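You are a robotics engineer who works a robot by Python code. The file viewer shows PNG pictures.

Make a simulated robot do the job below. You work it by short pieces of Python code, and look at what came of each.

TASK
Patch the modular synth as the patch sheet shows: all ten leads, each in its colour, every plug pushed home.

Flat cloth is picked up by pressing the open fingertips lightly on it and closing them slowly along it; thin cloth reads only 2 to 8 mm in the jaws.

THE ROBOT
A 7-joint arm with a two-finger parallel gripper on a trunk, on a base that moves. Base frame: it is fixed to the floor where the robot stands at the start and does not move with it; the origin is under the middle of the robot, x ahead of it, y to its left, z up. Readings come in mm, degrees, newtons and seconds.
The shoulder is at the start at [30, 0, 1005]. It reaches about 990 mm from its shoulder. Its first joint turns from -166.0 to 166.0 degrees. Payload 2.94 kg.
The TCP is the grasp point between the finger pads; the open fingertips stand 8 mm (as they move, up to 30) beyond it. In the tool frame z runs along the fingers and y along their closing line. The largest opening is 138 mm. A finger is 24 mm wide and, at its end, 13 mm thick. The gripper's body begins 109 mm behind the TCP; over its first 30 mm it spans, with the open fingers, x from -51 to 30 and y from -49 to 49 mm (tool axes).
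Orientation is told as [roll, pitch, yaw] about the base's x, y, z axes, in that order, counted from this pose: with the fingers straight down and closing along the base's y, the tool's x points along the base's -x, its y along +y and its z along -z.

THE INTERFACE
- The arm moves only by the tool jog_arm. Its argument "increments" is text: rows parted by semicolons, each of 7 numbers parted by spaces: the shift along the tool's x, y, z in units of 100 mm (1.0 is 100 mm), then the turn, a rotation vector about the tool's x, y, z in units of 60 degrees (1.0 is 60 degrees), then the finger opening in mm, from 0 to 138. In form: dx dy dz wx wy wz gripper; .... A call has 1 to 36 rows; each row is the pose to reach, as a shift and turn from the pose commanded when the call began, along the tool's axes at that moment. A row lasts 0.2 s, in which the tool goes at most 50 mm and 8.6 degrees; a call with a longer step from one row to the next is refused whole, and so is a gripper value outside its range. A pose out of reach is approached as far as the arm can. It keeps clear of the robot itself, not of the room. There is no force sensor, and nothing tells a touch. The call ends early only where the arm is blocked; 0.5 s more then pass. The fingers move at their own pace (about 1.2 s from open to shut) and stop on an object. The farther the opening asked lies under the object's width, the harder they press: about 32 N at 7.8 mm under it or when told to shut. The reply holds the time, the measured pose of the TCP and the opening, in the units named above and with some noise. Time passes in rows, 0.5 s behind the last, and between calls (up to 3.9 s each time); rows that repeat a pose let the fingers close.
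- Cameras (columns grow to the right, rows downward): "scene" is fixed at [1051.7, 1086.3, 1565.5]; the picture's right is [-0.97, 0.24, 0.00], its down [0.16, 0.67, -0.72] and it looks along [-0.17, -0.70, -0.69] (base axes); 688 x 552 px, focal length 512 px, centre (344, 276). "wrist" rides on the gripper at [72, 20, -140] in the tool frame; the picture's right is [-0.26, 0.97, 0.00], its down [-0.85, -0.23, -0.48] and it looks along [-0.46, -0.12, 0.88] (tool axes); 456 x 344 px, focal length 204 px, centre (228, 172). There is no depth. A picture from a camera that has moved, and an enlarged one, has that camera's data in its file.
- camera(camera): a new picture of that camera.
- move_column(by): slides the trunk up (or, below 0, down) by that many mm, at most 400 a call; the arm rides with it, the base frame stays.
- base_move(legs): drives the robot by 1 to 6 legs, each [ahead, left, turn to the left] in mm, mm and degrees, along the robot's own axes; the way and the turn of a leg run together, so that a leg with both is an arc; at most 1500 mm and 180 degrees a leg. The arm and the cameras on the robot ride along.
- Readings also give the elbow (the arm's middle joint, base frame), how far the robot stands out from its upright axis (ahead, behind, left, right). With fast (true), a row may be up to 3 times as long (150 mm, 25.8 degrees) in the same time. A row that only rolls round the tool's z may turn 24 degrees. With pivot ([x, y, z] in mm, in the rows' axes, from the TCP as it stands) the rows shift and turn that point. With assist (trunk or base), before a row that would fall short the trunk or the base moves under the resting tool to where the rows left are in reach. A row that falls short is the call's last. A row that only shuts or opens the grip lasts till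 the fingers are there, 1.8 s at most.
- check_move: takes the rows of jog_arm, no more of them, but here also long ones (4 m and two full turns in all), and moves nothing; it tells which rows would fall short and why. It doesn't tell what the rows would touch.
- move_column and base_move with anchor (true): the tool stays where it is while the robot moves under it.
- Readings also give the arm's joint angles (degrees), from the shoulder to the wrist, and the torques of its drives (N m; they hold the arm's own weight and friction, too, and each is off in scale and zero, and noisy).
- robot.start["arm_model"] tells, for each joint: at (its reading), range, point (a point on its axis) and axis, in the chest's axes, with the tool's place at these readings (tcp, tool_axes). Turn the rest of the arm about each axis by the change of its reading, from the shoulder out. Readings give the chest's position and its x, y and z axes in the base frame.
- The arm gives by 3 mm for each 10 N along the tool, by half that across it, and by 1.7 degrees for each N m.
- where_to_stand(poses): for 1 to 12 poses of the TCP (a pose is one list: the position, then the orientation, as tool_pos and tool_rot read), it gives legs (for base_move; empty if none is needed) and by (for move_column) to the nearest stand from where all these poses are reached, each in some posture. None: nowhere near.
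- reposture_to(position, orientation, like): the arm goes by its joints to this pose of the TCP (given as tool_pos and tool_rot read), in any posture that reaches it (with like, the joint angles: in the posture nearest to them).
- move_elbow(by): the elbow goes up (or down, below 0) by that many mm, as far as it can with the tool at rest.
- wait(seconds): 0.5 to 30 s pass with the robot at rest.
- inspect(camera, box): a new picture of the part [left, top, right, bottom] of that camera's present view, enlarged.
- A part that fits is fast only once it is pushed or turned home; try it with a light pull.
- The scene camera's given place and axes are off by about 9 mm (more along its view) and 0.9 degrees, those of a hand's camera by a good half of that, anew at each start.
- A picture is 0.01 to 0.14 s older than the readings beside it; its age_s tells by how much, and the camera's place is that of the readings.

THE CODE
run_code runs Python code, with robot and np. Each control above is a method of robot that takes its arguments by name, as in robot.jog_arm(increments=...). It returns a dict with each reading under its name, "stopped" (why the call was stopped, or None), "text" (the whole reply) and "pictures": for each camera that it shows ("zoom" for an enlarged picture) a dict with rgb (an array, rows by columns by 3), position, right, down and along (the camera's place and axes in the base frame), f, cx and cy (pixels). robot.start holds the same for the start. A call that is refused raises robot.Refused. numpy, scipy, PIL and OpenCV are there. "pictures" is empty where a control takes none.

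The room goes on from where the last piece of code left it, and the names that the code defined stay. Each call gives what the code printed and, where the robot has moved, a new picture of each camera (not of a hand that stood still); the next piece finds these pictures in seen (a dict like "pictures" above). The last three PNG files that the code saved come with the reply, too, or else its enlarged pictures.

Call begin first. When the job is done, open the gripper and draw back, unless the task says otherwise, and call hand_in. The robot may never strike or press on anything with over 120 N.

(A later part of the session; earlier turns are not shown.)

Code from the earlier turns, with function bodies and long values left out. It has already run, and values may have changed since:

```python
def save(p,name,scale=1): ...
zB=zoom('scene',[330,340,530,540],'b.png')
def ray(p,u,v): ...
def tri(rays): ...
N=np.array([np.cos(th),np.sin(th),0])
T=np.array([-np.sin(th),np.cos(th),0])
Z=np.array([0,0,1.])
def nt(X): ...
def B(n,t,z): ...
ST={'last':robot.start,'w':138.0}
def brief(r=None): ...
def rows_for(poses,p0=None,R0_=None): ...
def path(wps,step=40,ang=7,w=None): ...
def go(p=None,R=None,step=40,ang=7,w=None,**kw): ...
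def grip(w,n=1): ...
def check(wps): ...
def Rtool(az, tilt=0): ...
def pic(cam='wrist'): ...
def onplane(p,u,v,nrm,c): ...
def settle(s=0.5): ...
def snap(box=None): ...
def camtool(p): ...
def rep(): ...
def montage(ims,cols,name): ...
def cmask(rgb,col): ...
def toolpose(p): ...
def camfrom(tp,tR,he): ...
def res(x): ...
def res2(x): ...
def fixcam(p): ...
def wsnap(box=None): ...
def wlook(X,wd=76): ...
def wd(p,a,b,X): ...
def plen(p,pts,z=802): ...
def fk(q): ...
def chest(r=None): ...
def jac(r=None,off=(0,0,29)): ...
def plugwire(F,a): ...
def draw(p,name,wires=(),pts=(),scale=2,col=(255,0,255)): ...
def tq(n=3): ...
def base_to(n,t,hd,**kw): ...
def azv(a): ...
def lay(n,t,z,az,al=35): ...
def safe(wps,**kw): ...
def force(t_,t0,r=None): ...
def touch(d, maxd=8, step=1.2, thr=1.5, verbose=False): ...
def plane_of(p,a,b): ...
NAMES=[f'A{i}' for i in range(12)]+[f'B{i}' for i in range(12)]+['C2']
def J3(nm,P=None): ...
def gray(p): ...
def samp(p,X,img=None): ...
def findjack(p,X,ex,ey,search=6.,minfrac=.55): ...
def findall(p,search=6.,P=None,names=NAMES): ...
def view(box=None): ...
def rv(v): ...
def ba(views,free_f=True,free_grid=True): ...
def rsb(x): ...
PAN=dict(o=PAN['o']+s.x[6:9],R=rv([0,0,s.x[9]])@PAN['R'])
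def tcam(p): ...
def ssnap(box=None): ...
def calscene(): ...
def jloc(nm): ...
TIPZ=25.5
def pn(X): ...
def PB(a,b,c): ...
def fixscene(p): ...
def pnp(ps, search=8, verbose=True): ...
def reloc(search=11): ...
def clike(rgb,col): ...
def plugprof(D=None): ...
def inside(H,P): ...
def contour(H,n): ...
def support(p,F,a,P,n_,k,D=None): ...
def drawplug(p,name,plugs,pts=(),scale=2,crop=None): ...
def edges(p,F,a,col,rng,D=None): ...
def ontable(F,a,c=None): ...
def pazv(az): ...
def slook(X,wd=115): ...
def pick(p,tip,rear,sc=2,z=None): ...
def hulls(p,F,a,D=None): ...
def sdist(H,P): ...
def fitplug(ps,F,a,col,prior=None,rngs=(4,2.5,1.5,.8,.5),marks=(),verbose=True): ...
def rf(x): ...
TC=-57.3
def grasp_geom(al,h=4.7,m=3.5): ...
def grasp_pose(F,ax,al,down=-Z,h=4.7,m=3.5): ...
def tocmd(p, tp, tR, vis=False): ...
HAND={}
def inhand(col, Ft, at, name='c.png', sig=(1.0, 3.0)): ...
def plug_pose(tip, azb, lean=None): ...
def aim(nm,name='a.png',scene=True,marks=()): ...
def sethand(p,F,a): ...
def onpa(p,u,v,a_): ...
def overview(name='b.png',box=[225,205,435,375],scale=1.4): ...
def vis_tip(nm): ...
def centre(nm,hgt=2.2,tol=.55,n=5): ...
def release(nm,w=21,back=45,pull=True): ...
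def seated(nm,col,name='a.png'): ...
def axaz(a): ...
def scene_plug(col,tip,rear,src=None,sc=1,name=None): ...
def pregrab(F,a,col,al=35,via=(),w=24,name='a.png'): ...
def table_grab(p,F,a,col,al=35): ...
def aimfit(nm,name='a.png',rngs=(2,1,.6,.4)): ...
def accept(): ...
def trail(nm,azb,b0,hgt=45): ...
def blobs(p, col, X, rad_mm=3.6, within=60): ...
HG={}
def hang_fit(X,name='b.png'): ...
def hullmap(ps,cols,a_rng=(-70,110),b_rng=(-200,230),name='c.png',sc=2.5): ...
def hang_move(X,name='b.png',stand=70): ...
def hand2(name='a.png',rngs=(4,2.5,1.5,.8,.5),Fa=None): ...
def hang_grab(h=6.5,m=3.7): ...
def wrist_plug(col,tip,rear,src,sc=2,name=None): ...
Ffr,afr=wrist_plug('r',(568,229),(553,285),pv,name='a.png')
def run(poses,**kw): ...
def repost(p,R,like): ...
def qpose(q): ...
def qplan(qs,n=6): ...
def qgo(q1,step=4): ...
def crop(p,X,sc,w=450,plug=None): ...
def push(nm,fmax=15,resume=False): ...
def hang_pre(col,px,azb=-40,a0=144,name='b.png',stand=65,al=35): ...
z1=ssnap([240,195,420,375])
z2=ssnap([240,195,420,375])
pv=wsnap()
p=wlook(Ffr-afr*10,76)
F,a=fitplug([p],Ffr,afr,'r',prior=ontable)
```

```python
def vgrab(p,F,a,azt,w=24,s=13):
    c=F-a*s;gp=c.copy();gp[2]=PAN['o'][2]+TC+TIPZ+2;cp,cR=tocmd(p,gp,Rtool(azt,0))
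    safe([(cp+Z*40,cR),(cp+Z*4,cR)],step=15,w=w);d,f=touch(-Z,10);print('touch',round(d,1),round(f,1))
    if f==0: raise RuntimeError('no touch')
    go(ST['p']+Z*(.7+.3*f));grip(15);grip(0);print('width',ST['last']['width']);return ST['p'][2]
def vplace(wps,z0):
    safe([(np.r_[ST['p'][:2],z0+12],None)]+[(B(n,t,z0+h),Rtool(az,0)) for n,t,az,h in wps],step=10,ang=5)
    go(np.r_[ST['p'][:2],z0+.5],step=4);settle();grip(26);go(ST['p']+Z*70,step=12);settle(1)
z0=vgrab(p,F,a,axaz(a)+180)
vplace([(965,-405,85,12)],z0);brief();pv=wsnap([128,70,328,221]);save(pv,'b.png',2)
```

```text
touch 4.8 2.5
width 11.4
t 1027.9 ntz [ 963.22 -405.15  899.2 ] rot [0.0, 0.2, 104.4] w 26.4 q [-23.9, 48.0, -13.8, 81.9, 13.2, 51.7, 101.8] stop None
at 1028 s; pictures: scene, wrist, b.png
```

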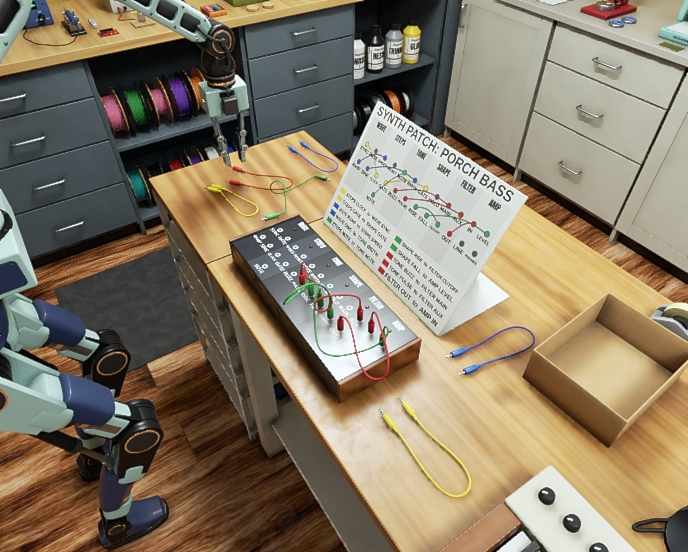

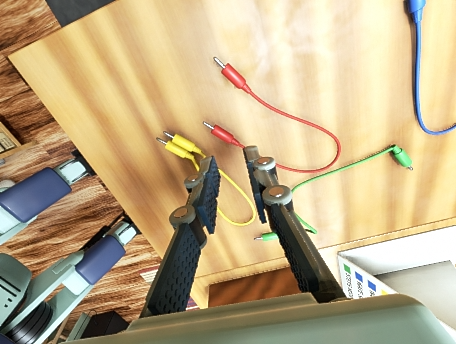

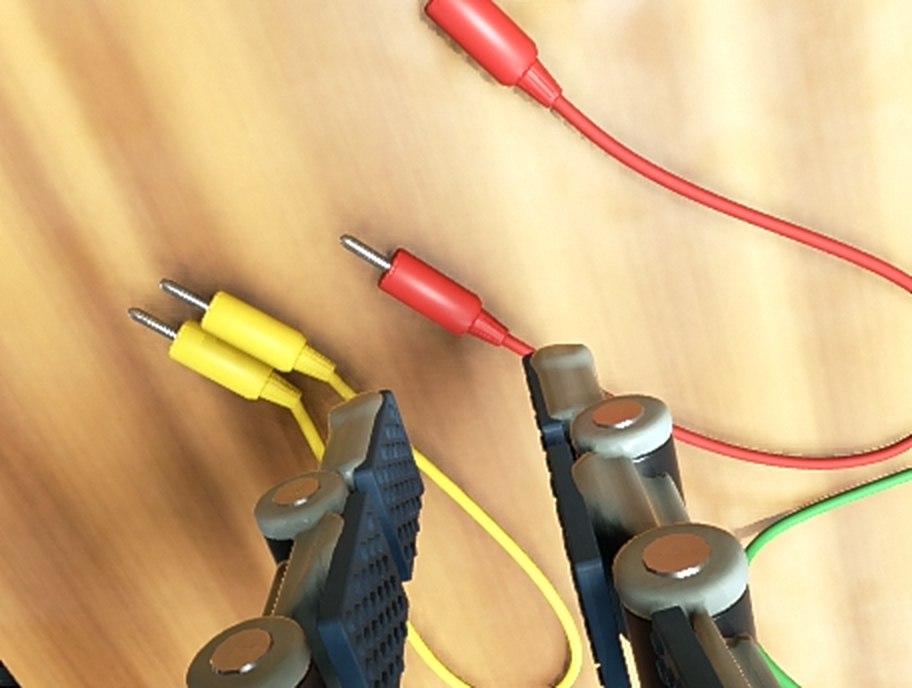

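```python
F,a=pick(pv,(341,237),(505,341));F,a=fitplug([pv],F,a,'r',prior=ontable);print(axaz(a),nt(F))
z0=vgrab(pv,F,a,axaz(a)+180)
vplace([(975,-370,75,12),(955,-440,60,10)],z0);brief();pv=wsnap([128,70,328,221]);save(pv,'b.png',2)
```

```text
fit F [ -32.48 -494.1   -51.45] a [ 60.2 -79.9  -0. ] edges [74] med 0.41
-53.48067537185126 [ 978.26 -425.09  807.29]
touch 6.0 4.0
width 11.8
t 1049.4 ntz [ 955.03 -440.43  900.8 ] rot [0.0, -0.1, 79.4] w 26.3 q [-30.4, 51.8, -20.4, 76.4, 19.4, 55.3, 126.7] stop None
at 1049 s; pictures: scene, wrist, b.png
```

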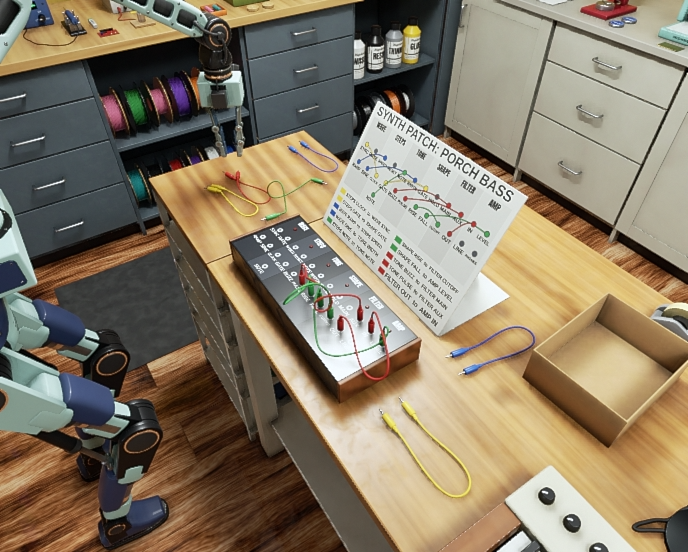

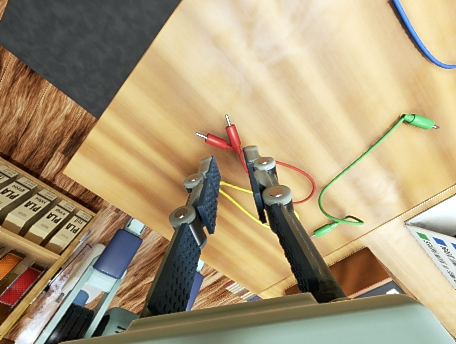

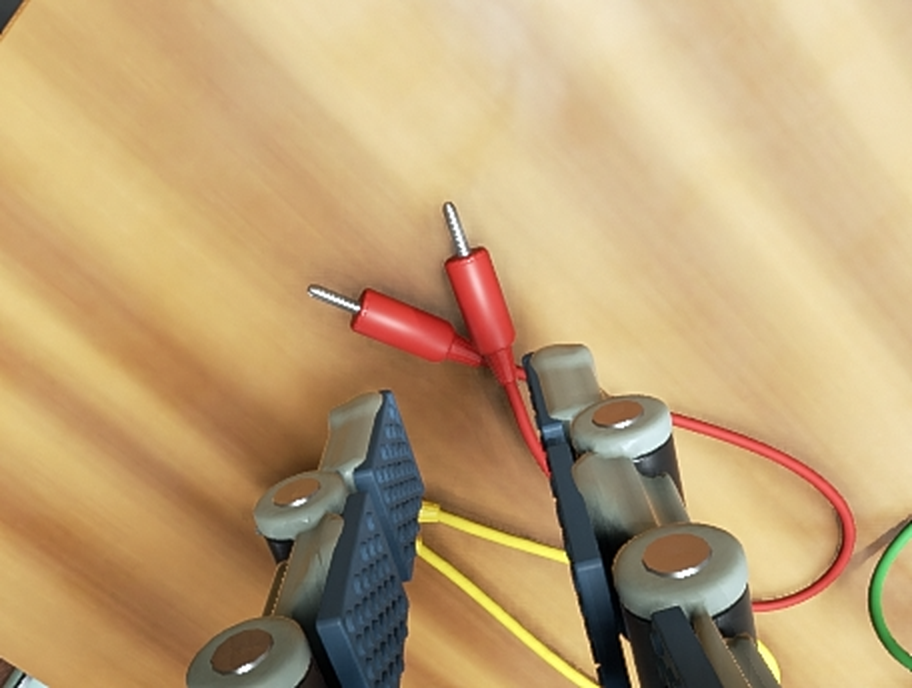

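```python
F,a=pick(pv,(448,202),(508,382));ps_=slook(F);F,a=fitplug([pv,ps_],F,a,'r',rngs=(2,1,.6));print(axaz(a),nt(F))
Fo,ao=pick(pv,(309,289),(483,362));Fo,ao=fitplug([pv,ps_],Fo,ao,'r',rngs=(2,1,.6));print(axaz(ao),nt(Fo))
v=np.cross(Z,a);v/=np.linalg.norm(v)
for s_ in (14,0,-13,-26,-36):X=Fo+ao*s_-F;print(s_,round(X@a,1),round(X@v,1))
montage([drawplug(pv,None,[(F,a),(Fo,ao)],scale=2,crop=(F-20*a,400,400)),drawplug(ps_,None,[(F,a),(Fo,ao)],scale=2,crop=(F-20*a,400,400))],2,'a.png')
```

```text
fit F [ -66.87 -521.02  -51.69] a [-42.6 -90.1  -8.1] edges [63, 59] med 0.4
-115.78881853737116 [ 943.65 -451.71  807.05]
fit F [ -37.99 -531.23  -48.75] a [ 30.2 -94.3  14.1] edges [67, 70] med 0.62
-72.75149585419908 [ 972.43 -462.17  809.99]
14 6.6 39.9
0 -3.3 30.5
-13 -12.6 21.7
-26 -21.8 12.9
-36 -28.9 6.1
at 1049 s; pictures: a.png
```

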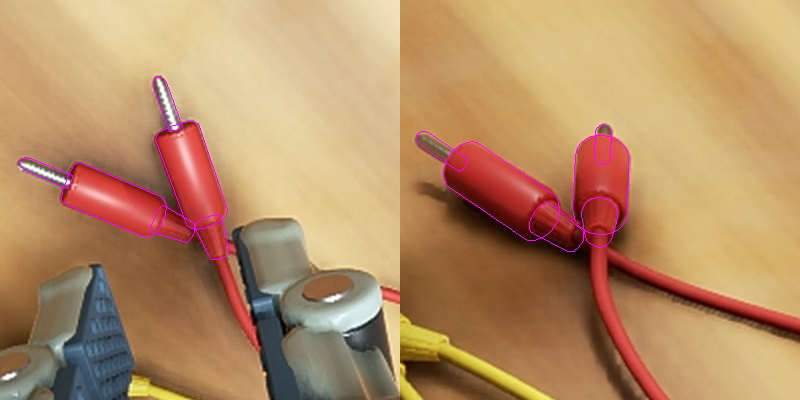

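```python
z0=vgrab(pv,F-v*1,a,axaz(a)+180,w=18,s=-4.5)
c=nt(ST['p']-v*45+a*10)
vplace([(c[0],c[1],axaz(a)+180,10)],z0);brief();pv=wsnap([128,70,328,221]);save(pv,'b.png',2)
```

```text
touch 4.8 2.4
width 11.6
t 1064.4 ntz [ 896.84 -443.69  900.1 ] rot [-0.1, 0.3, 83.6] w 25.2 q [-25.7, 61.1, -19.2, 57.1, 18.8, 64.4, 124.0] stop None
at 1064 s; pictures: scene, wrist, b.png
```

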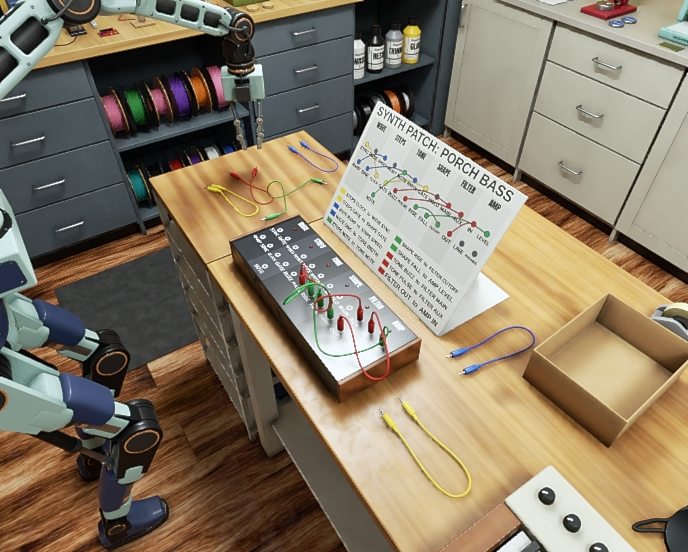

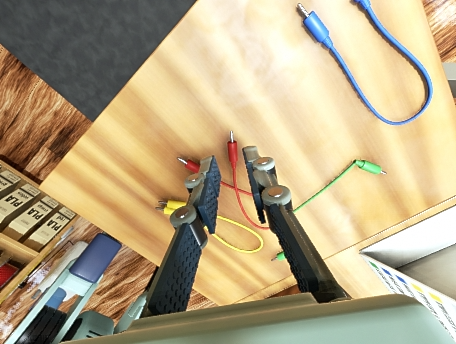

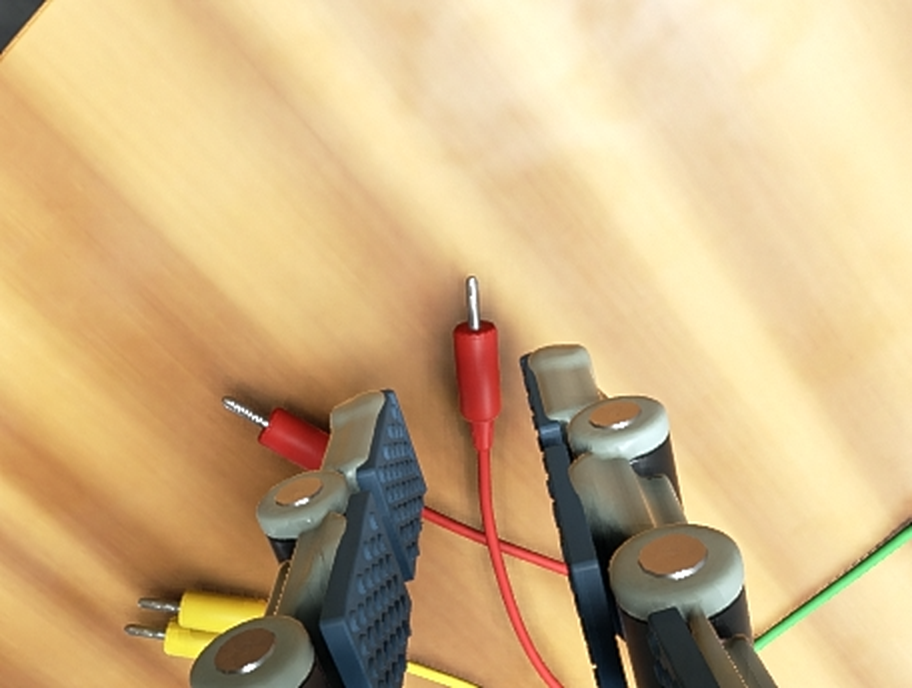

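```python
F,a=pick(pv,(472,275),(484,451));ps_=slook(F);F,a=fitplug([pv,ps_],F,a,'r',rngs=(2,1,.6));print(axaz(a),nt(F))
G=pregrab(F,a,'r',via=[(ST['p']+Z*40,None)]);print(nt(ST['last']['elbow']))
```

```text
fit F [-113.32 -510.35  -51.81] a [-60.4 -79.6   2.4] edges [71, 70] med 0.44
-127.69365497190931 [ 897.29 -440.65  806.93]
t 1068.5 ntz [ 916.68 -415.37  861.3 ] rot [-0.2, 54.9, 71.8] w 24.0 q [46.8, 79.7, 60.9, 104.7, 71.4, -4.8, 23.3] stop None
fit F [-112.15 -509.54  -51.45] a [-59.1 -80.7  -0. ] edges [75] med 0.22
[1254.58  -10.1  1196.2 ]
at 1068 s; pictures: scene, wrist, a.png
```

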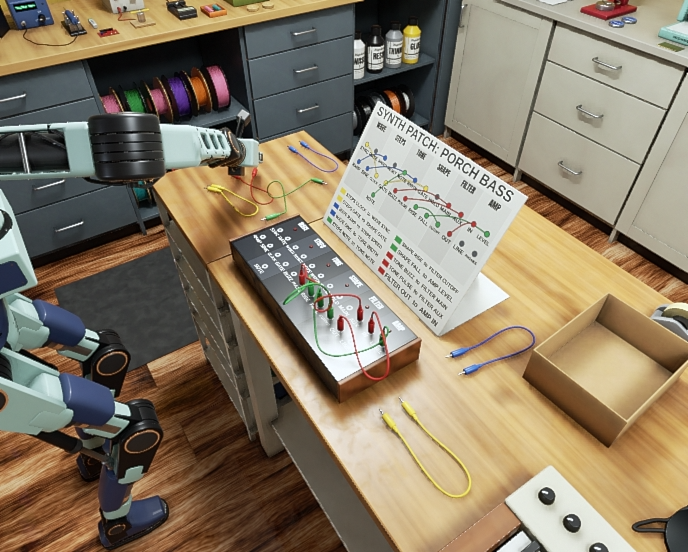

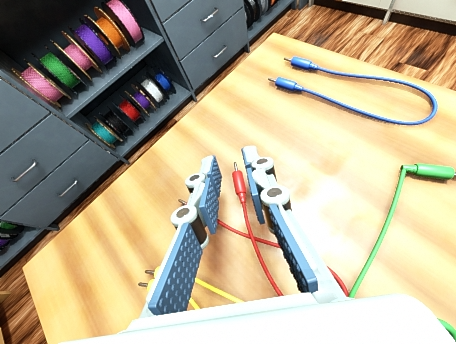

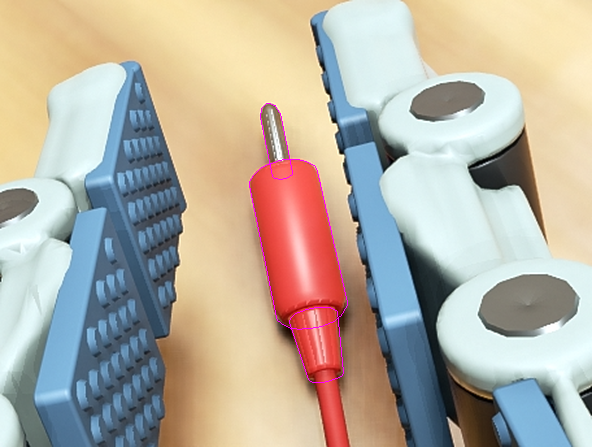

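```python
r=robot.move_elbow(by=130);ST['last']=r;settle();brief();print(nt(ST['last']['elbow']))
p=wlook(G[1]-G[2]*10,90);F2,a2=fitplug([p],G[1],G[2],'r',prior=ontable)
if ST['last']['joint angles'][5]>10:
    table_grab(p,F2,a2,'r');p0=ST['p'].copy();brief()
    safe([(p0+Z*120+N*20+T*20,Rtool(70,-50))],step=15,ang=4);brief()
    safe([(B(970,-370,1190),Rtool(90,-25))],step=20,ang=4);settle();brief();z1=ssnap([130,20,380,240]);save(z1,'a.png')
```

```text
t 1070.9 ntz [ 916.24 -415.11  861.3 ] rot [-0.1, 54.9, 71.8] w 24.0 q [44.4, 76.3, 56.7, 104.4, 6.4, -1.4, 91.5] stop None
[1247.47  -24.87 1216.4 ]
fit F [-112.18 -509.61  -51.45] a [-59.1 -80.7  -0. ] edges [75] med 0.22
at 1071 s; pictures: scene, wrist, 1525_zoom.png
```

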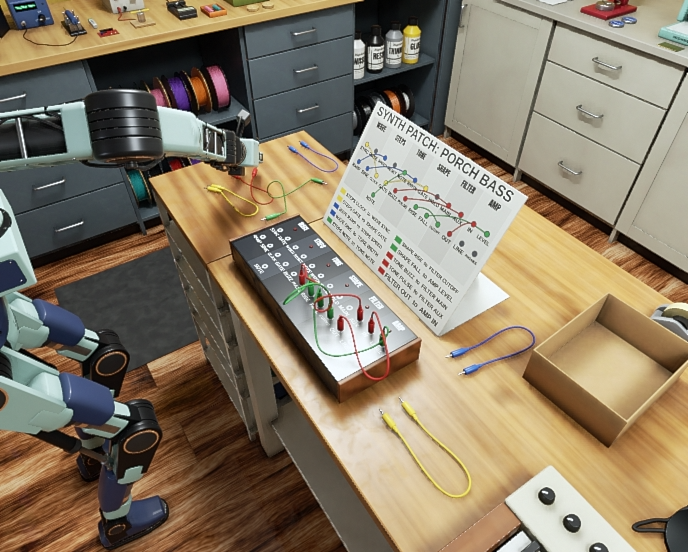

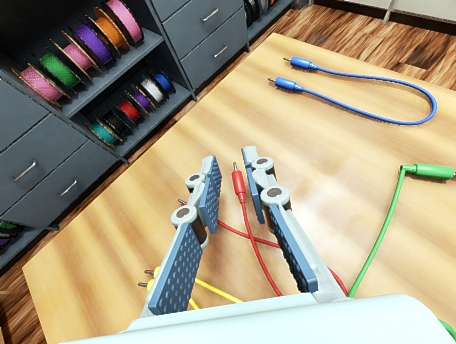

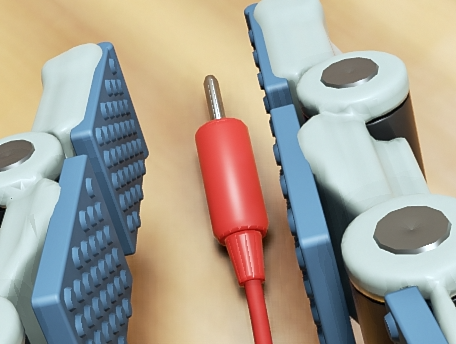

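```python
table_grab(p,F2,a2,'r');p0=ST['p'].copy();brief()
q=list(ST['last']['joint angles'])
go(p0+Z*60,step=12);brief()
q=list(ST['last']['joint angles']);q[5]=25;print(nt(qpose(q)[0]),nt(qpose(q)[1][:,2]))
```

```text
touch after 6.0 2.9
width 11.7
in hand F [ 1.62  0.5  39.16] alpha 34.6 ay 1.2 nominal [ 0.96  0.45 37.92]
t 1085.0 ntz [ 917.28 -417.28  857.1 ] rot [-0.1, 55.0, 72.3] w 11.7 q [44.4, 77.2, 56.7, 104.0, 6.7, -1.1, 90.1] stop None
t 1086.6 ntz [ 917.83 -414.82  916.8 ] rot [0.0, 55.0, 72.3] w 11.7 q [45.1, 68.4, 58.5, 106.9, 11.0, 1.4, 93.0] stop None
[1018.07 -462.83  924.94] [-0.12 -0.83 -0.54]
at 1087 s; pictures: scene, wrist, 1551_zoom.png
```

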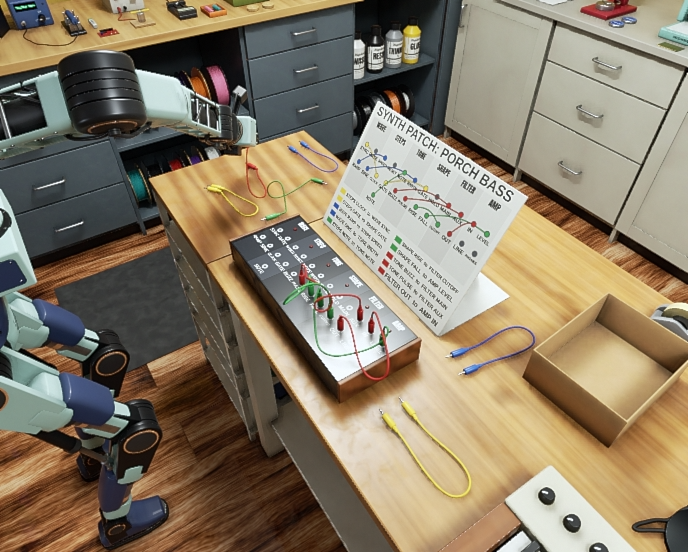

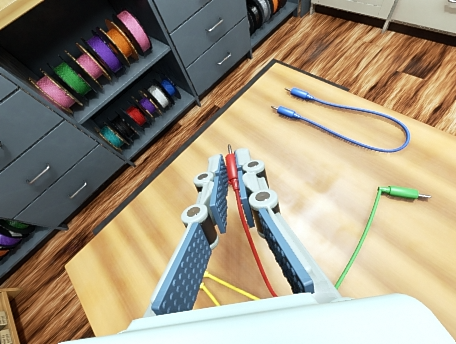

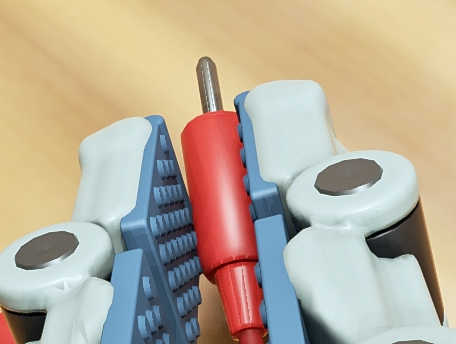

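```python
safe([(B(935,-410,960),Rtool(85,-52))],step=12,ang=4);brief()
safe([(B(960,-380,1190),Rtool(90,-25))],step=15,ang=4);settle(1);brief();z1=ssnap([130,20,380,240]);save(z1,'a.png')
```

```text
t 1089.3 ntz [ 936.   -409.56  961.1 ] rot [0.1, 52.2, 104.6] w 11.7 q [39.7, 67.0, 57.3, 84.1, 2.0, 46.4, 86.7] stop None
t 1094.8 ntz [ 959.27 -380.54 1191.6 ] rot [0.0, 25.2, 109.5] w 11.7 q [27.3, 38.8, 52.2, 65.9, -5.6, 80.3, 106.7] stop None
at 1096 s; pictures: scene, wrist, a.png
```

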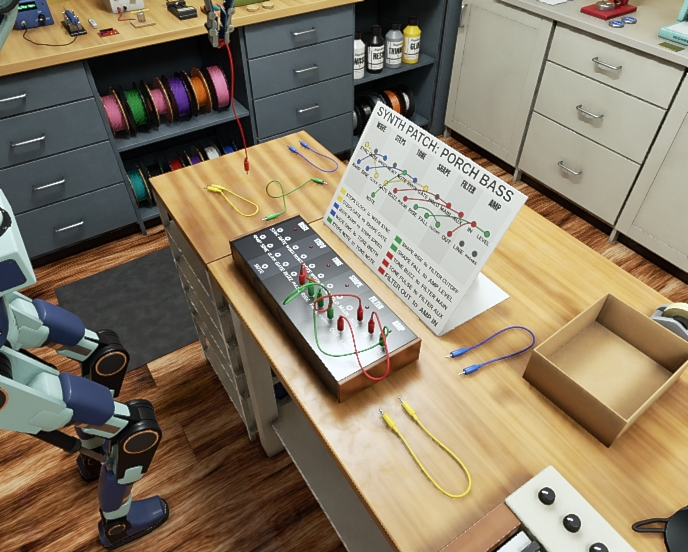

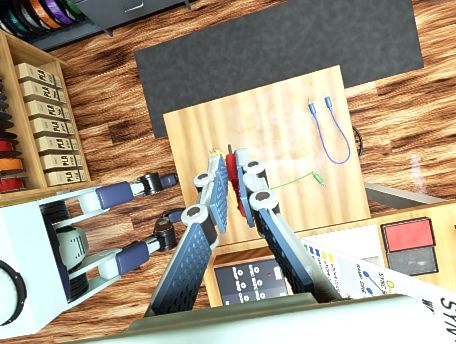

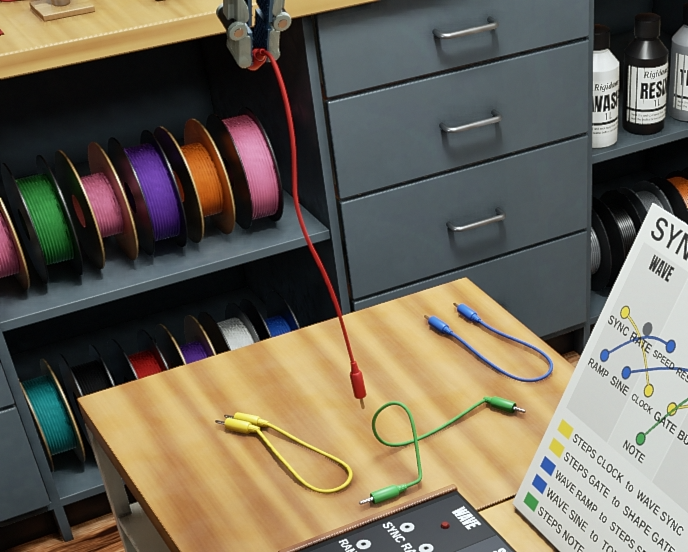

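```python
def to_synth(t=-100):
    safe([(np.r_[B(1090,nt(ST['p'])[1]+20,0)[:2],1220],Rtool(100,0))],step=20,ang=5)
    base_to(1610,t,180)
    safe([(PB(150,-160,345),Rtool(100,15))],step=20,ang=5);settle(1);reloc();brief()
to_synth()
trail('B4',268,-95);aimfit('B4');po=overview(box=[230,215,420,385],scale=1)
```

```text
base [1600.61  -98.34    0.  ] -179.4 None [517.0, 283.0, 283.0, 283.0] chest [1547.7, 439.7, 1149.4]
pnp n 14 shift [-0.41 -0.3   0.65] turn [-0.04  0.01  0.07] med res 0.69
panel [1015.56   69.18  858.09] -0.5563947380202168
t 1111.6 ntz [1163.29  -93.51 1203.1 ] rot [0.1, -15.2, 119.4] w 11.7 q [37.6, 5.1, 49.7, 98.9, -19.4, 79.0, 96.2] stop None
t 1124.8 ntz [1034.41   -4.87  912.9 ] rot [-1.5, -34.6, 107.8] w 11.7 q [17.6, 53.6, 35.2, 88.7, -65.9, 74.0, 137.7] stop None
pnp n 13 shift [ 0.54  0.26 -0.96] turn [-0.06 -0.04 -0.08] med res 0.49
by hand model: tip [ 0.69 -1.18  6.55] axis [  0.14  -0.01 -57.3 ]
fit F [ 21.74 -52.45  20.48] a [   1.9   -0.4 -100. ] edges [35, 65] med 0.37
tip [ 1.   -1.51  6.69]
at 1126 s; pictures: scene, wrist, a.png, b.png
```

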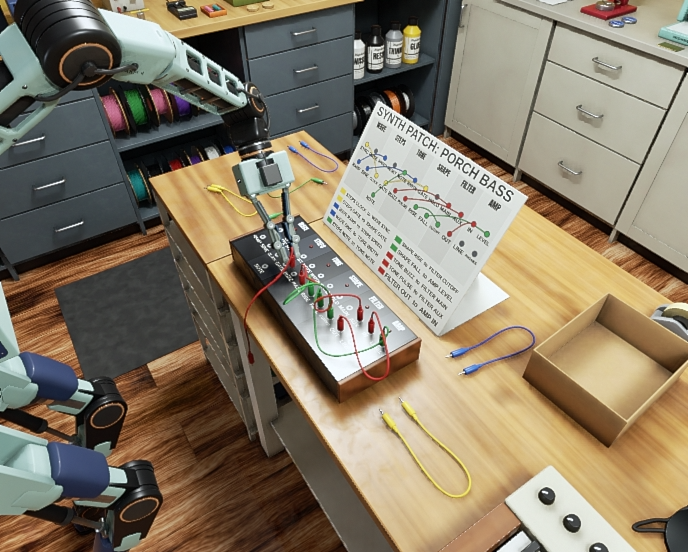

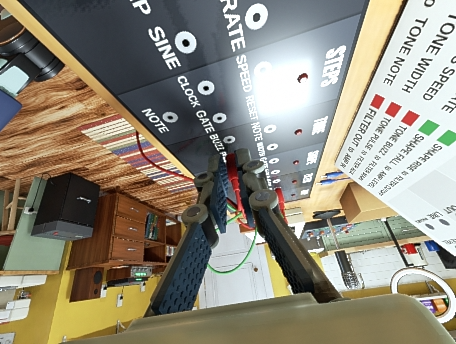

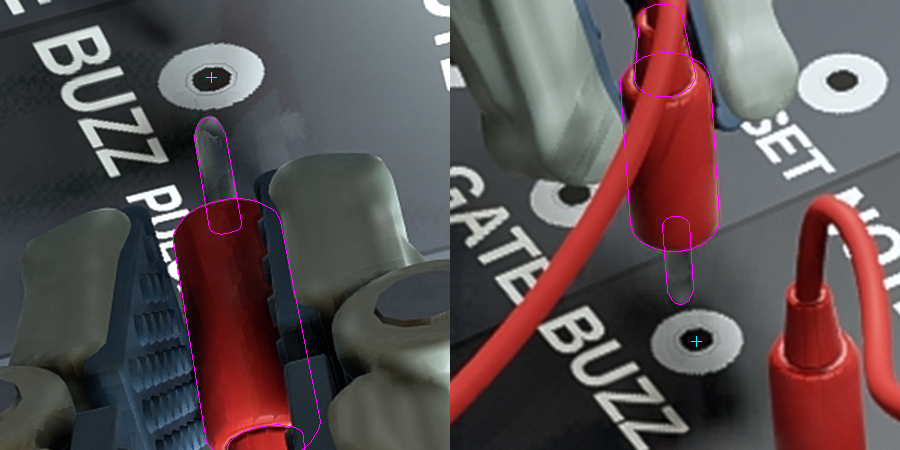

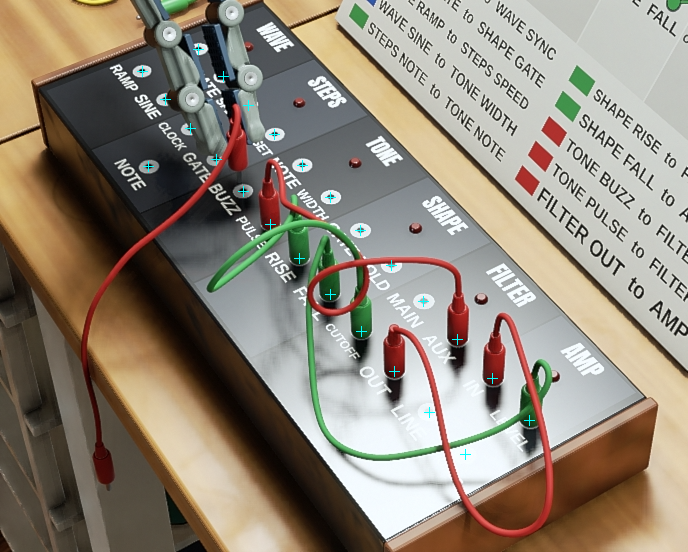

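```python
accept()
if push('B4'):
    release('B4');seated('B4','r');hang_pre('r',(251,360),azb=-42,a0=148)
```

```text
hand [ 1.76  0.4  38.89] 34.8
centre [ 1.   -1.53  6.71]
centre [0.   0.87 2.55]
centre [ 0.32 -0.49  2.47]
centre [ 0.33 -0.49  2.46]
centre [0.03 0.88 1.42]
N/depth 1/-2.2 2/-3.6 3/-4.5 2/-6.9 4/-7.8 7/-9.0 9/-10.0 7/-12.7 9/-14.0 11/-14.0 15/-14.0 tip [  0.12   0.25 -14.01] f [ 0.14  0.17 14.94]
pull 5.6 N, tip [  0.19   0.12 -13.88]
B4 seat [-0.23  0.23  0.06] [  0.27  -0.07 -57.3 ]
guess [ 148.    -10.32 -171.25]
t 1163.5 ntz [1226.44    1.51  719.  ] rot [-0.1, -34.9, 156.9] w 39.6 q [36.6, 73.4, 29.4, 139.0, -147.0, 73.3, 164.2] stop None
blobs [] [array([345.52, 275.98])]
fit F [ 143.91  -23.66 -189.22] a [ -2.1  -6.6 -99.8] edges [14, 68] med 0.31
at 1163 s; pictures: scene, wrist, a.png, b.png
```

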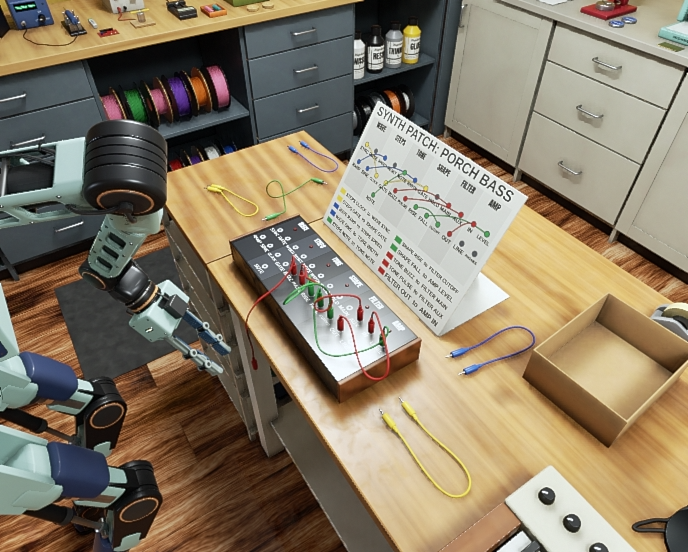

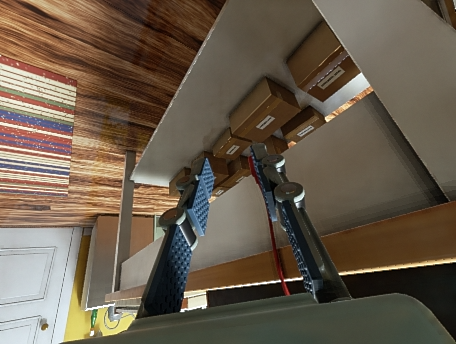

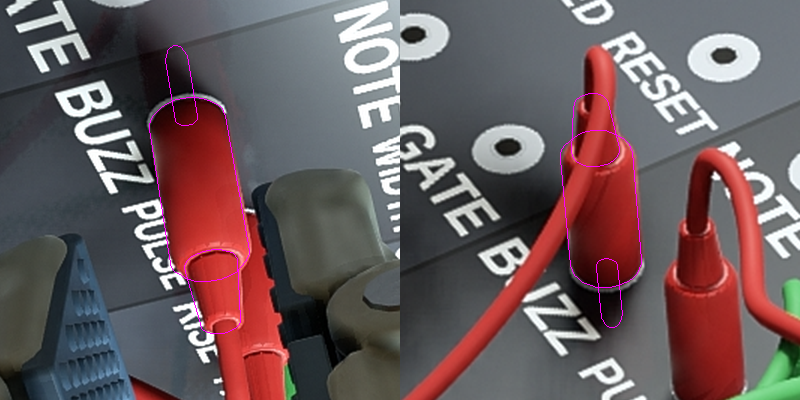

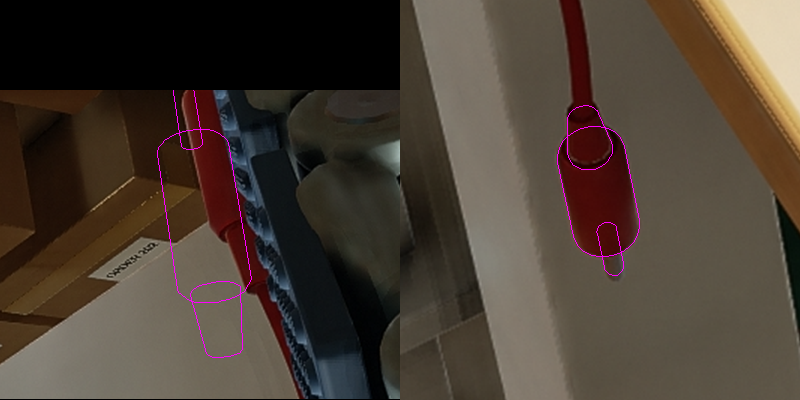

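```python
def release(nm,w=21,back=45,pull=True):
    t0=ST['t0']
    for i in range(12):
        f=force(tq(1),t0)@PAN['R']
        if f[2]<(-.3 if pull else 1): break
        go(ST['p']+Z*(2.5 if f[2]>8 else 1.5 if f[2]>3 else 1.),step=4)
    e=vis_tip(nm);print('pull',round(-f[2],1),'N, tip',e)
    if pull: go(ST['p']-Z*2.5,step=4)
    grip(w);go(ST['p']-ST['R'][:,2]*back,step=12);settle()
X,e=tri([ray(wsnap(),254,166),ray(ssnap(),253.5,363)]);print(pn(X),e)
r=robot.move_elbow(by=100);ST['last']=r;settle();brief()
hang_move(X,stand=60)
```

```text
[ 144.06  -31.63 -181.82] [0.8, 0.8]
t 1164.8 ntz [1225.89    1.17  718.8 ] rot [-0.1, -34.9, 156.9] w 39.6 q [31.2, 70.7, 25.4, 138.8, -146.6, 70.0, 169.4] stop None
t 1166.5 ntz [1219.36  -14.97  696.6 ] rot [-0.2, -34.9, 156.9] w 39.6 q [33.9, 77.9, 30.0, 134.9, -146.0, 74.8, 164.2] stop None
tri [ 142.59  -28.1  -182.79] [0.1, 0.1]
fit F [ 142.63  -28.36 -196.56] a [   0.3   -0.6 -100. ] edges [76, 70] med 0.28
at 1167 s; pictures: scene, wrist, b.png
```

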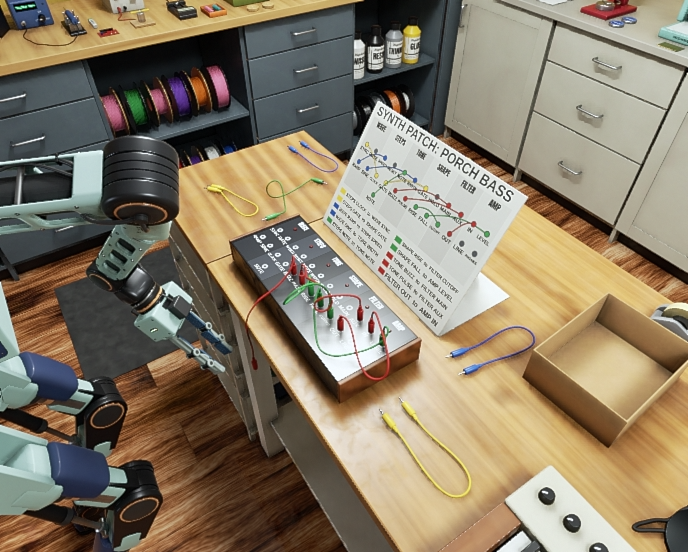

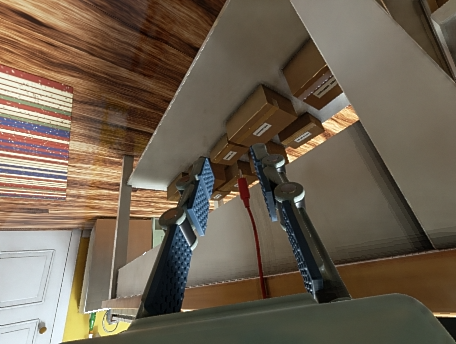

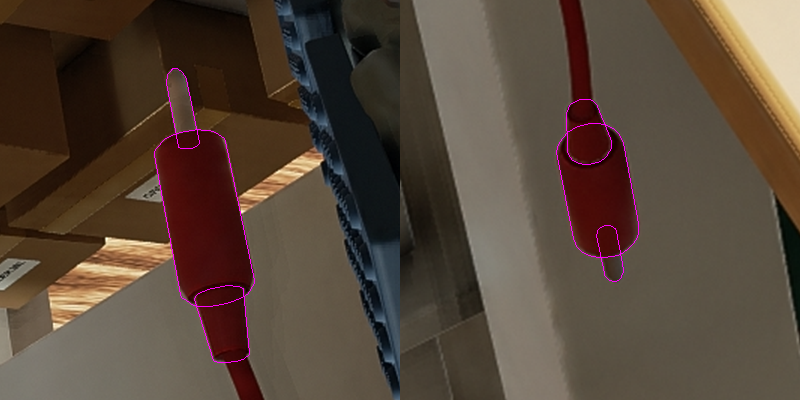

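```python
def route_A(nm,frm,azb=-90,last=8):
    bj=jloc(nm)[1];bf=jloc(frm)[1];bh=pn(ST['p']+ST['R']@HAND['F'])
    safe([plug_pose(PB(190,bh[1]-10,bh[2]),HG['azb']),plug_pose(PB(190,bf-10,-60),-60),plug_pose(PB(170,bf-28,20),-75),plug_pose(PB(110,bf-50,60),-85),plug_pose(PB(20,bf-60,100),-90),plug_pose(PB(-30,bf-13,130),azb),plug_pose(PB(-25,(bf+bj)/2+10,120),azb),plug_pose(PB(-23,bj+4,90),azb)],step=15,ang=4);settle();z1=ssnap([225,190,405,370])
    safe([plug_pose(J3(nm)+Z*30,azb),plug_pose(J3(nm)+Z*last,azb)],step=8);settle(1);brief();aimfit(nm);z2=ssnap([225,190,405,370]);montage([z1,z2],2,'b.png')
hang_grab();route_A('A8','B4')
```

```text
in tool [ 3.58 -0.73 35.23] 34.9 want [ 3.94  0.45 36.08]
width 12.0
t 1189.6 ntz [998.02 136.55 910.9 ] rot [-0.2, -35.1, 108.8] w 12.0 q [40.6, 67.7, 57.3, 80.4, -90.6, 83.5, 126.0] stop None
pnp n 5 shift [-0.02 -0.27 -0.2 ] turn [-0.06 -0.02 -0.15] med res 0.38
by hand model: tip [ 2.09 -0.06  7.54] axis [  0.09   0.19 -57.3 ]
fit F [-18.89  85.26  20.43] a [   0.3   -1.7 -100. ] edges [36, 52] med 0.42
tip [2.15 0.02 6.64]
at 1190 s; pictures: scene, wrist, a.png, b.png
```

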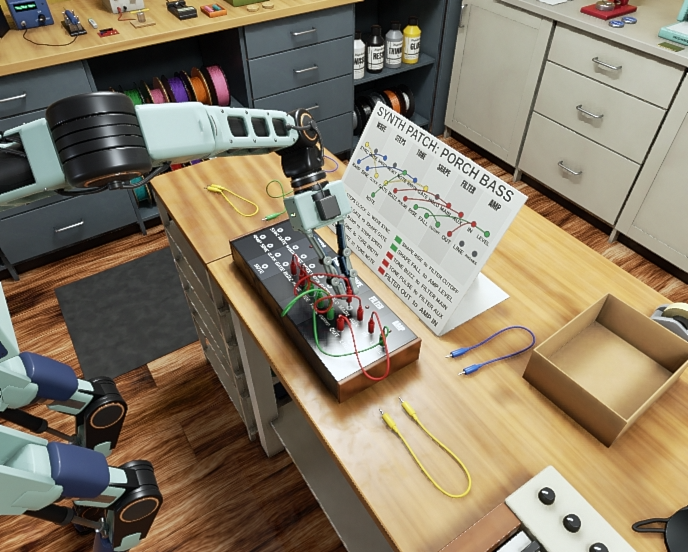

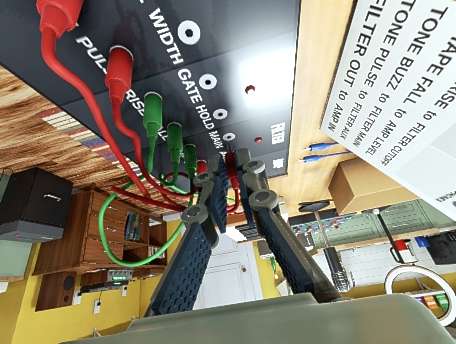

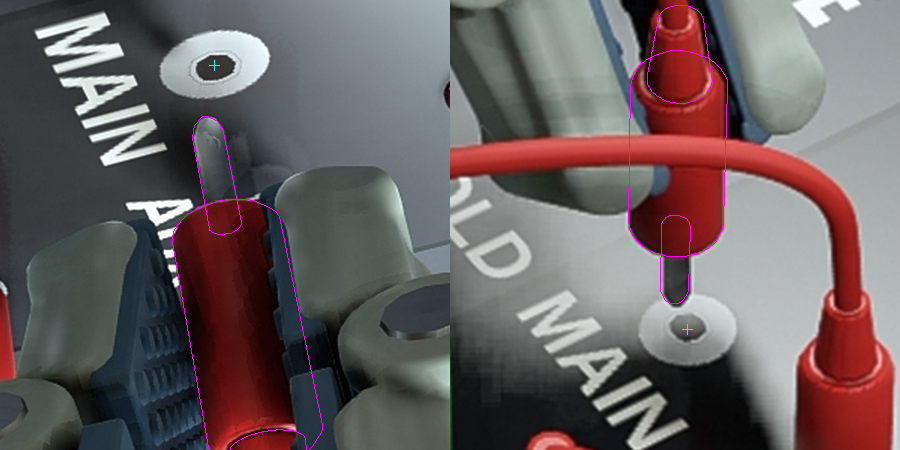

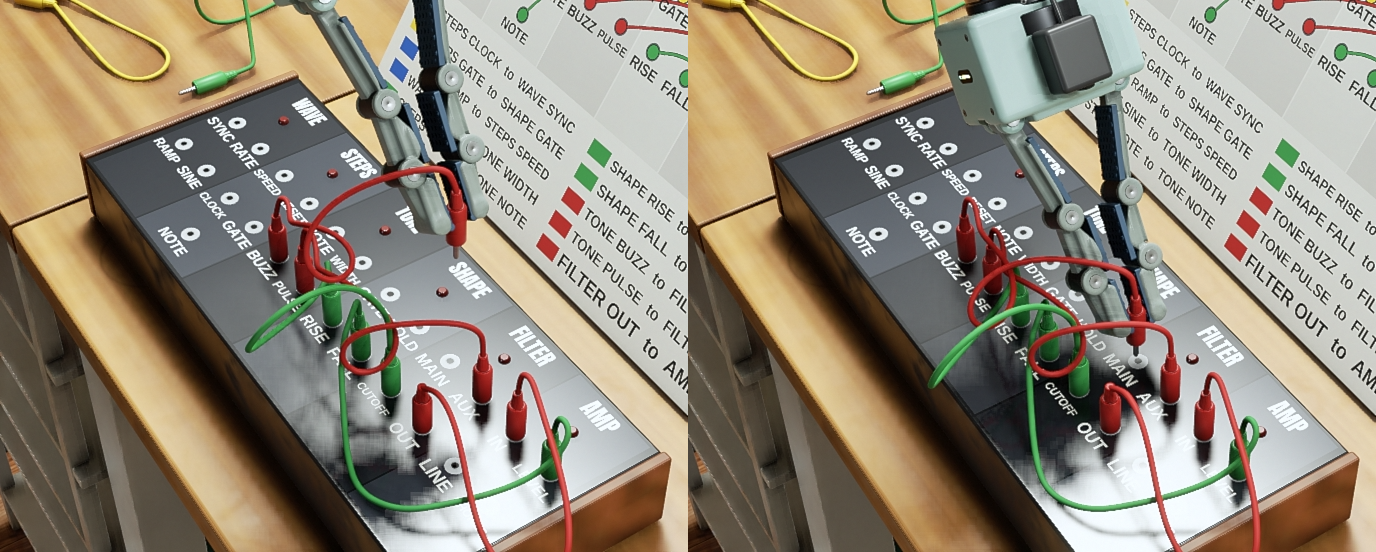

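```python
OCC={'A11','B7','A10','B9','B6','B8','B5','A9','B4'}
def findall(p,search=6.,P=None,names=None):
    P=P or PAN;out={}
    for nm in names or [n for n in NAMES if n not in OCC]:
        d=findjack(p,J3(nm,P),P['R'][:,0],P['R'][:,1],search)
        if d: out[nm]=d
    return out
def finish(nm,col,**kw):
    if push(nm): release(nm,**kw);OCC.add(nm);seated(nm,col);return True
accept()
if finish('A8','r'):
    go(ST['p']+Z*70-N*15,step=12);settle();po=overview(box=[235,210,420,385],scale=1)
```

```text
hand [ 4.16  0.3  37.03] 36.0
centre [2.14 0.01 6.67]
centre [0.4  0.12 2.34]
N/depth 1/-2.5 2/-3.8 4/-4.7 3/-7.5 5/-8.0 6/-8.7 8/-9.4 7/-12.5 7/-13.8 11/-13.8 15/-13.8 tip [ -0.1   -0.44 -13.76] f [ 1.79  0.47 14.83]
pull 2.4 N, tip [ -0.05  -0.44 -13.86]
A8 seat [-0.14 -0.1   0.06] [ -0.33  -0.1  -57.3 ]
at 1219 s; pictures: scene, wrist, a.png, b.png
```

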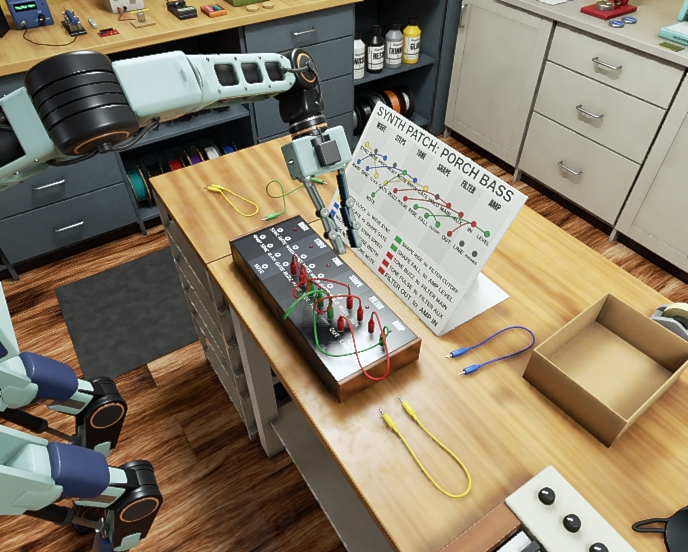

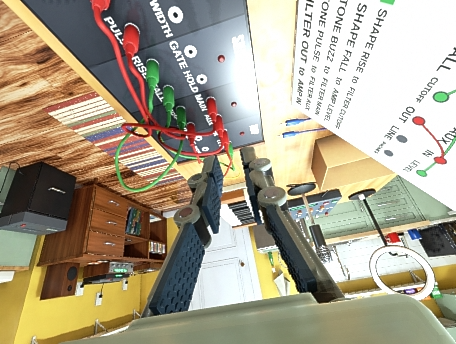

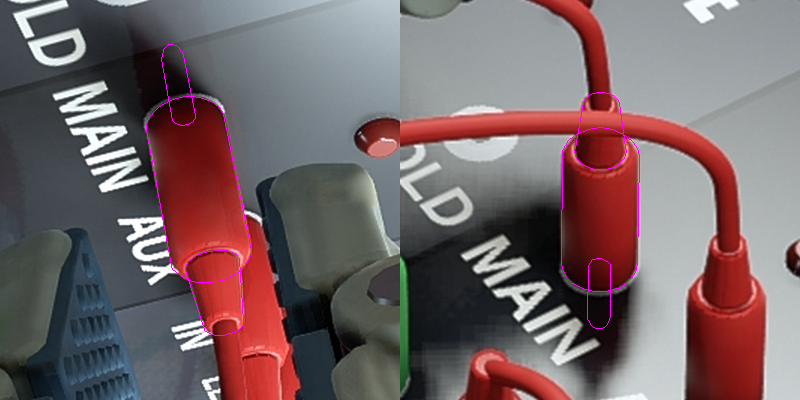

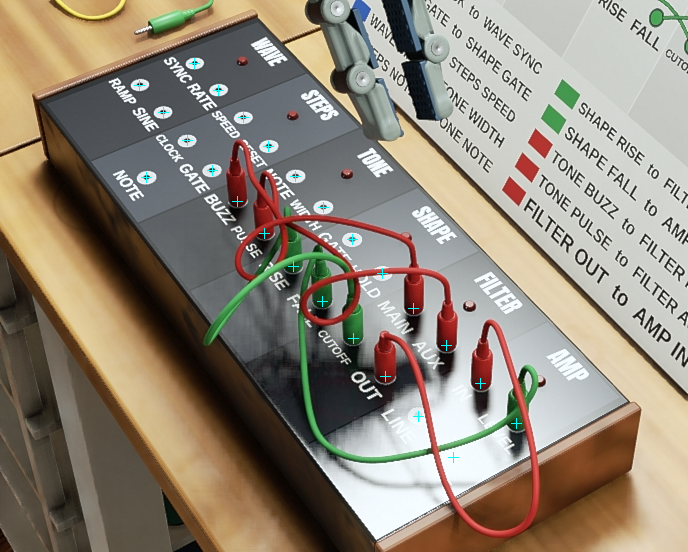

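```python
safe([(PB(0,0,260),Rtool(100,20)),(PB(90,-100,280),Rtool(130,0))],step=25,w=24);brief()
base_to(1570,330,180)
safe([(PB(60,120,270),Rtool(130,0))]);settle();reloc();brief()
F,a=scene_plug('y',(207,191),(252,251),zB and fixscene(zB),name='b.png')
G=pregrab(F,a,'y',via=[(PB(60,280,220),Rtool(100,-10))])
```

```text
t 1222.4 ntz [1106.16  -32.04 1137.5 ] rot [0.0, 0.0, 149.4] w 23.7 q [62.2, 53.6, 96.5, 92.5, -53.3, 93.8, 84.0] stop None
base [1576.67  333.74    0.  ] -179.9 None [555.0, 283.0, 283.0, 315.0] chest [1379.7, 835.4, 1149.1]
pnp n 5 shift [ 1.43 -0.94  0.2 ] turn [ 0.01 -0.01 -0.18] med res 0.65
panel [1014.51   69.94  857.89] -0.37538722345031084
t 1230.1 ntz [1076.95  188.48 1126.3 ] rot [0.1, 0.0, 149.4] w 23.7 q [34.6, 50.3, 89.1, 89.8, -50.3, 89.3, 104.7] stop None
fit F [ 37.46 276.83 -51.45] a [  -0.3 -100.    -0. ] edges [49] med 0.14
t 1234.8 ntz [1055.38  377.69  861.7 ] rot [0.1, 55.0, 108.9] w 23.7 q [70.3, 97.9, 78.6, 83.3, -39.8, 70.8, 88.4] stop None
fit F [ 38.07 275.43 -51.45] a [  -0.2 -100.     0. ] edges [73] med 0.3
at 1235 s; pictures: scene, wrist, b.png, a.png
```

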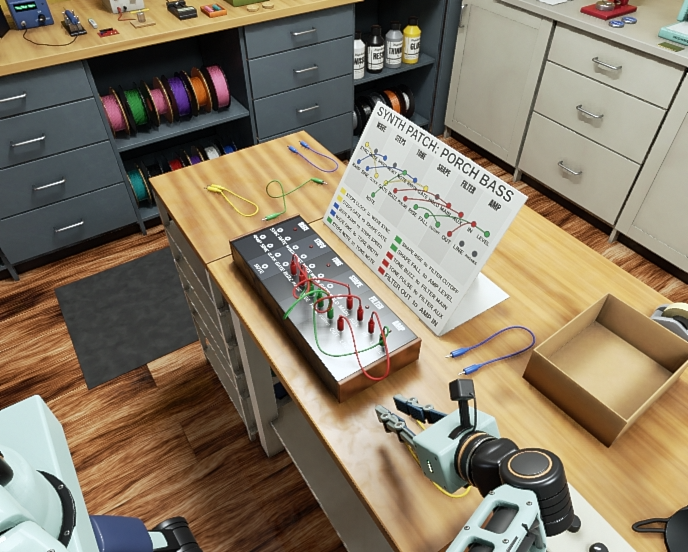

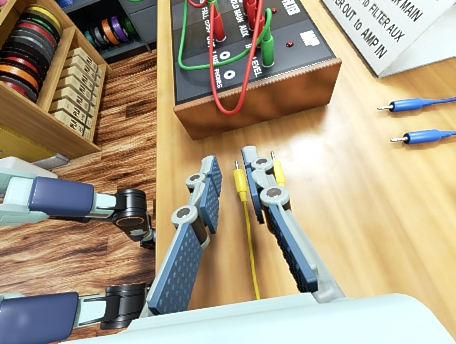

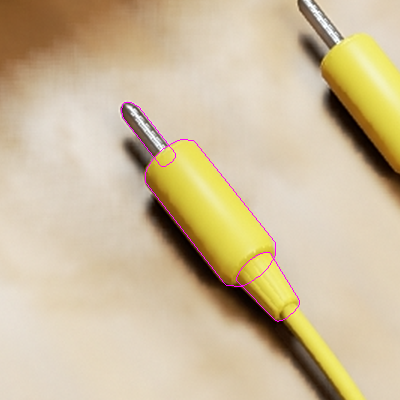

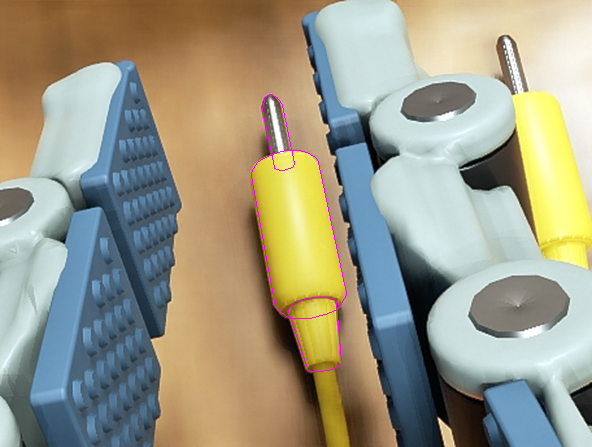

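```python
def elbow_up(by=300):
    r=robot.move_elbow(by=by);ST['last']=r;settle();print('elbow',nt(ST['last']['elbow']),ST['last']['joint angles'])
elbow_up()
p=wlook(G[1]-G[2]*10,90);F2,a2=fitplug([p],G[1],G[2],'y',prior=ontable)
table_grab(p,F2,a2,'y');p0=ST['p'].copy()
safe([(p0+Z*120+T*30,None),(p0+Z*340+T*40,Rtool(90,-25)),(B(1080,380,1220),Rtool(100,0))],step=20,ang=5);elbow_up();brief()
```

```text
elbow [1364.66  644.19 1184.1 ] [64.2, 87.2, 59.7, 81.0, -18.4, 62.7, 71.9]
fit F [ 38.82 275.7  -51.45] a [  -0.3 -100.     0. ] edges [70] med 0.31
touch after 3.6 1.6
width 11.5
in hand F [ 0.95  0.16 37.91] alpha 34.9 ay -0.3 nominal [ 0.96  0.45 37.92]
elbow [1432.17  386.11 1517.5 ] [34.3, 16.4, 35.8, 86.1, -9.7, 80.7, 82.2]
t 1254.7 ntz [1081.34  379.47 1218.7 ] rot [-0.1, -0.2, 119.2] w 11.5 q [34.3, 16.4, 35.8, 86.1, -9.7, 80.7, 82.2] stop None
at 1255 s; pictures: scene, wrist, 1826_zoom.png, 1841_zoom.png
```

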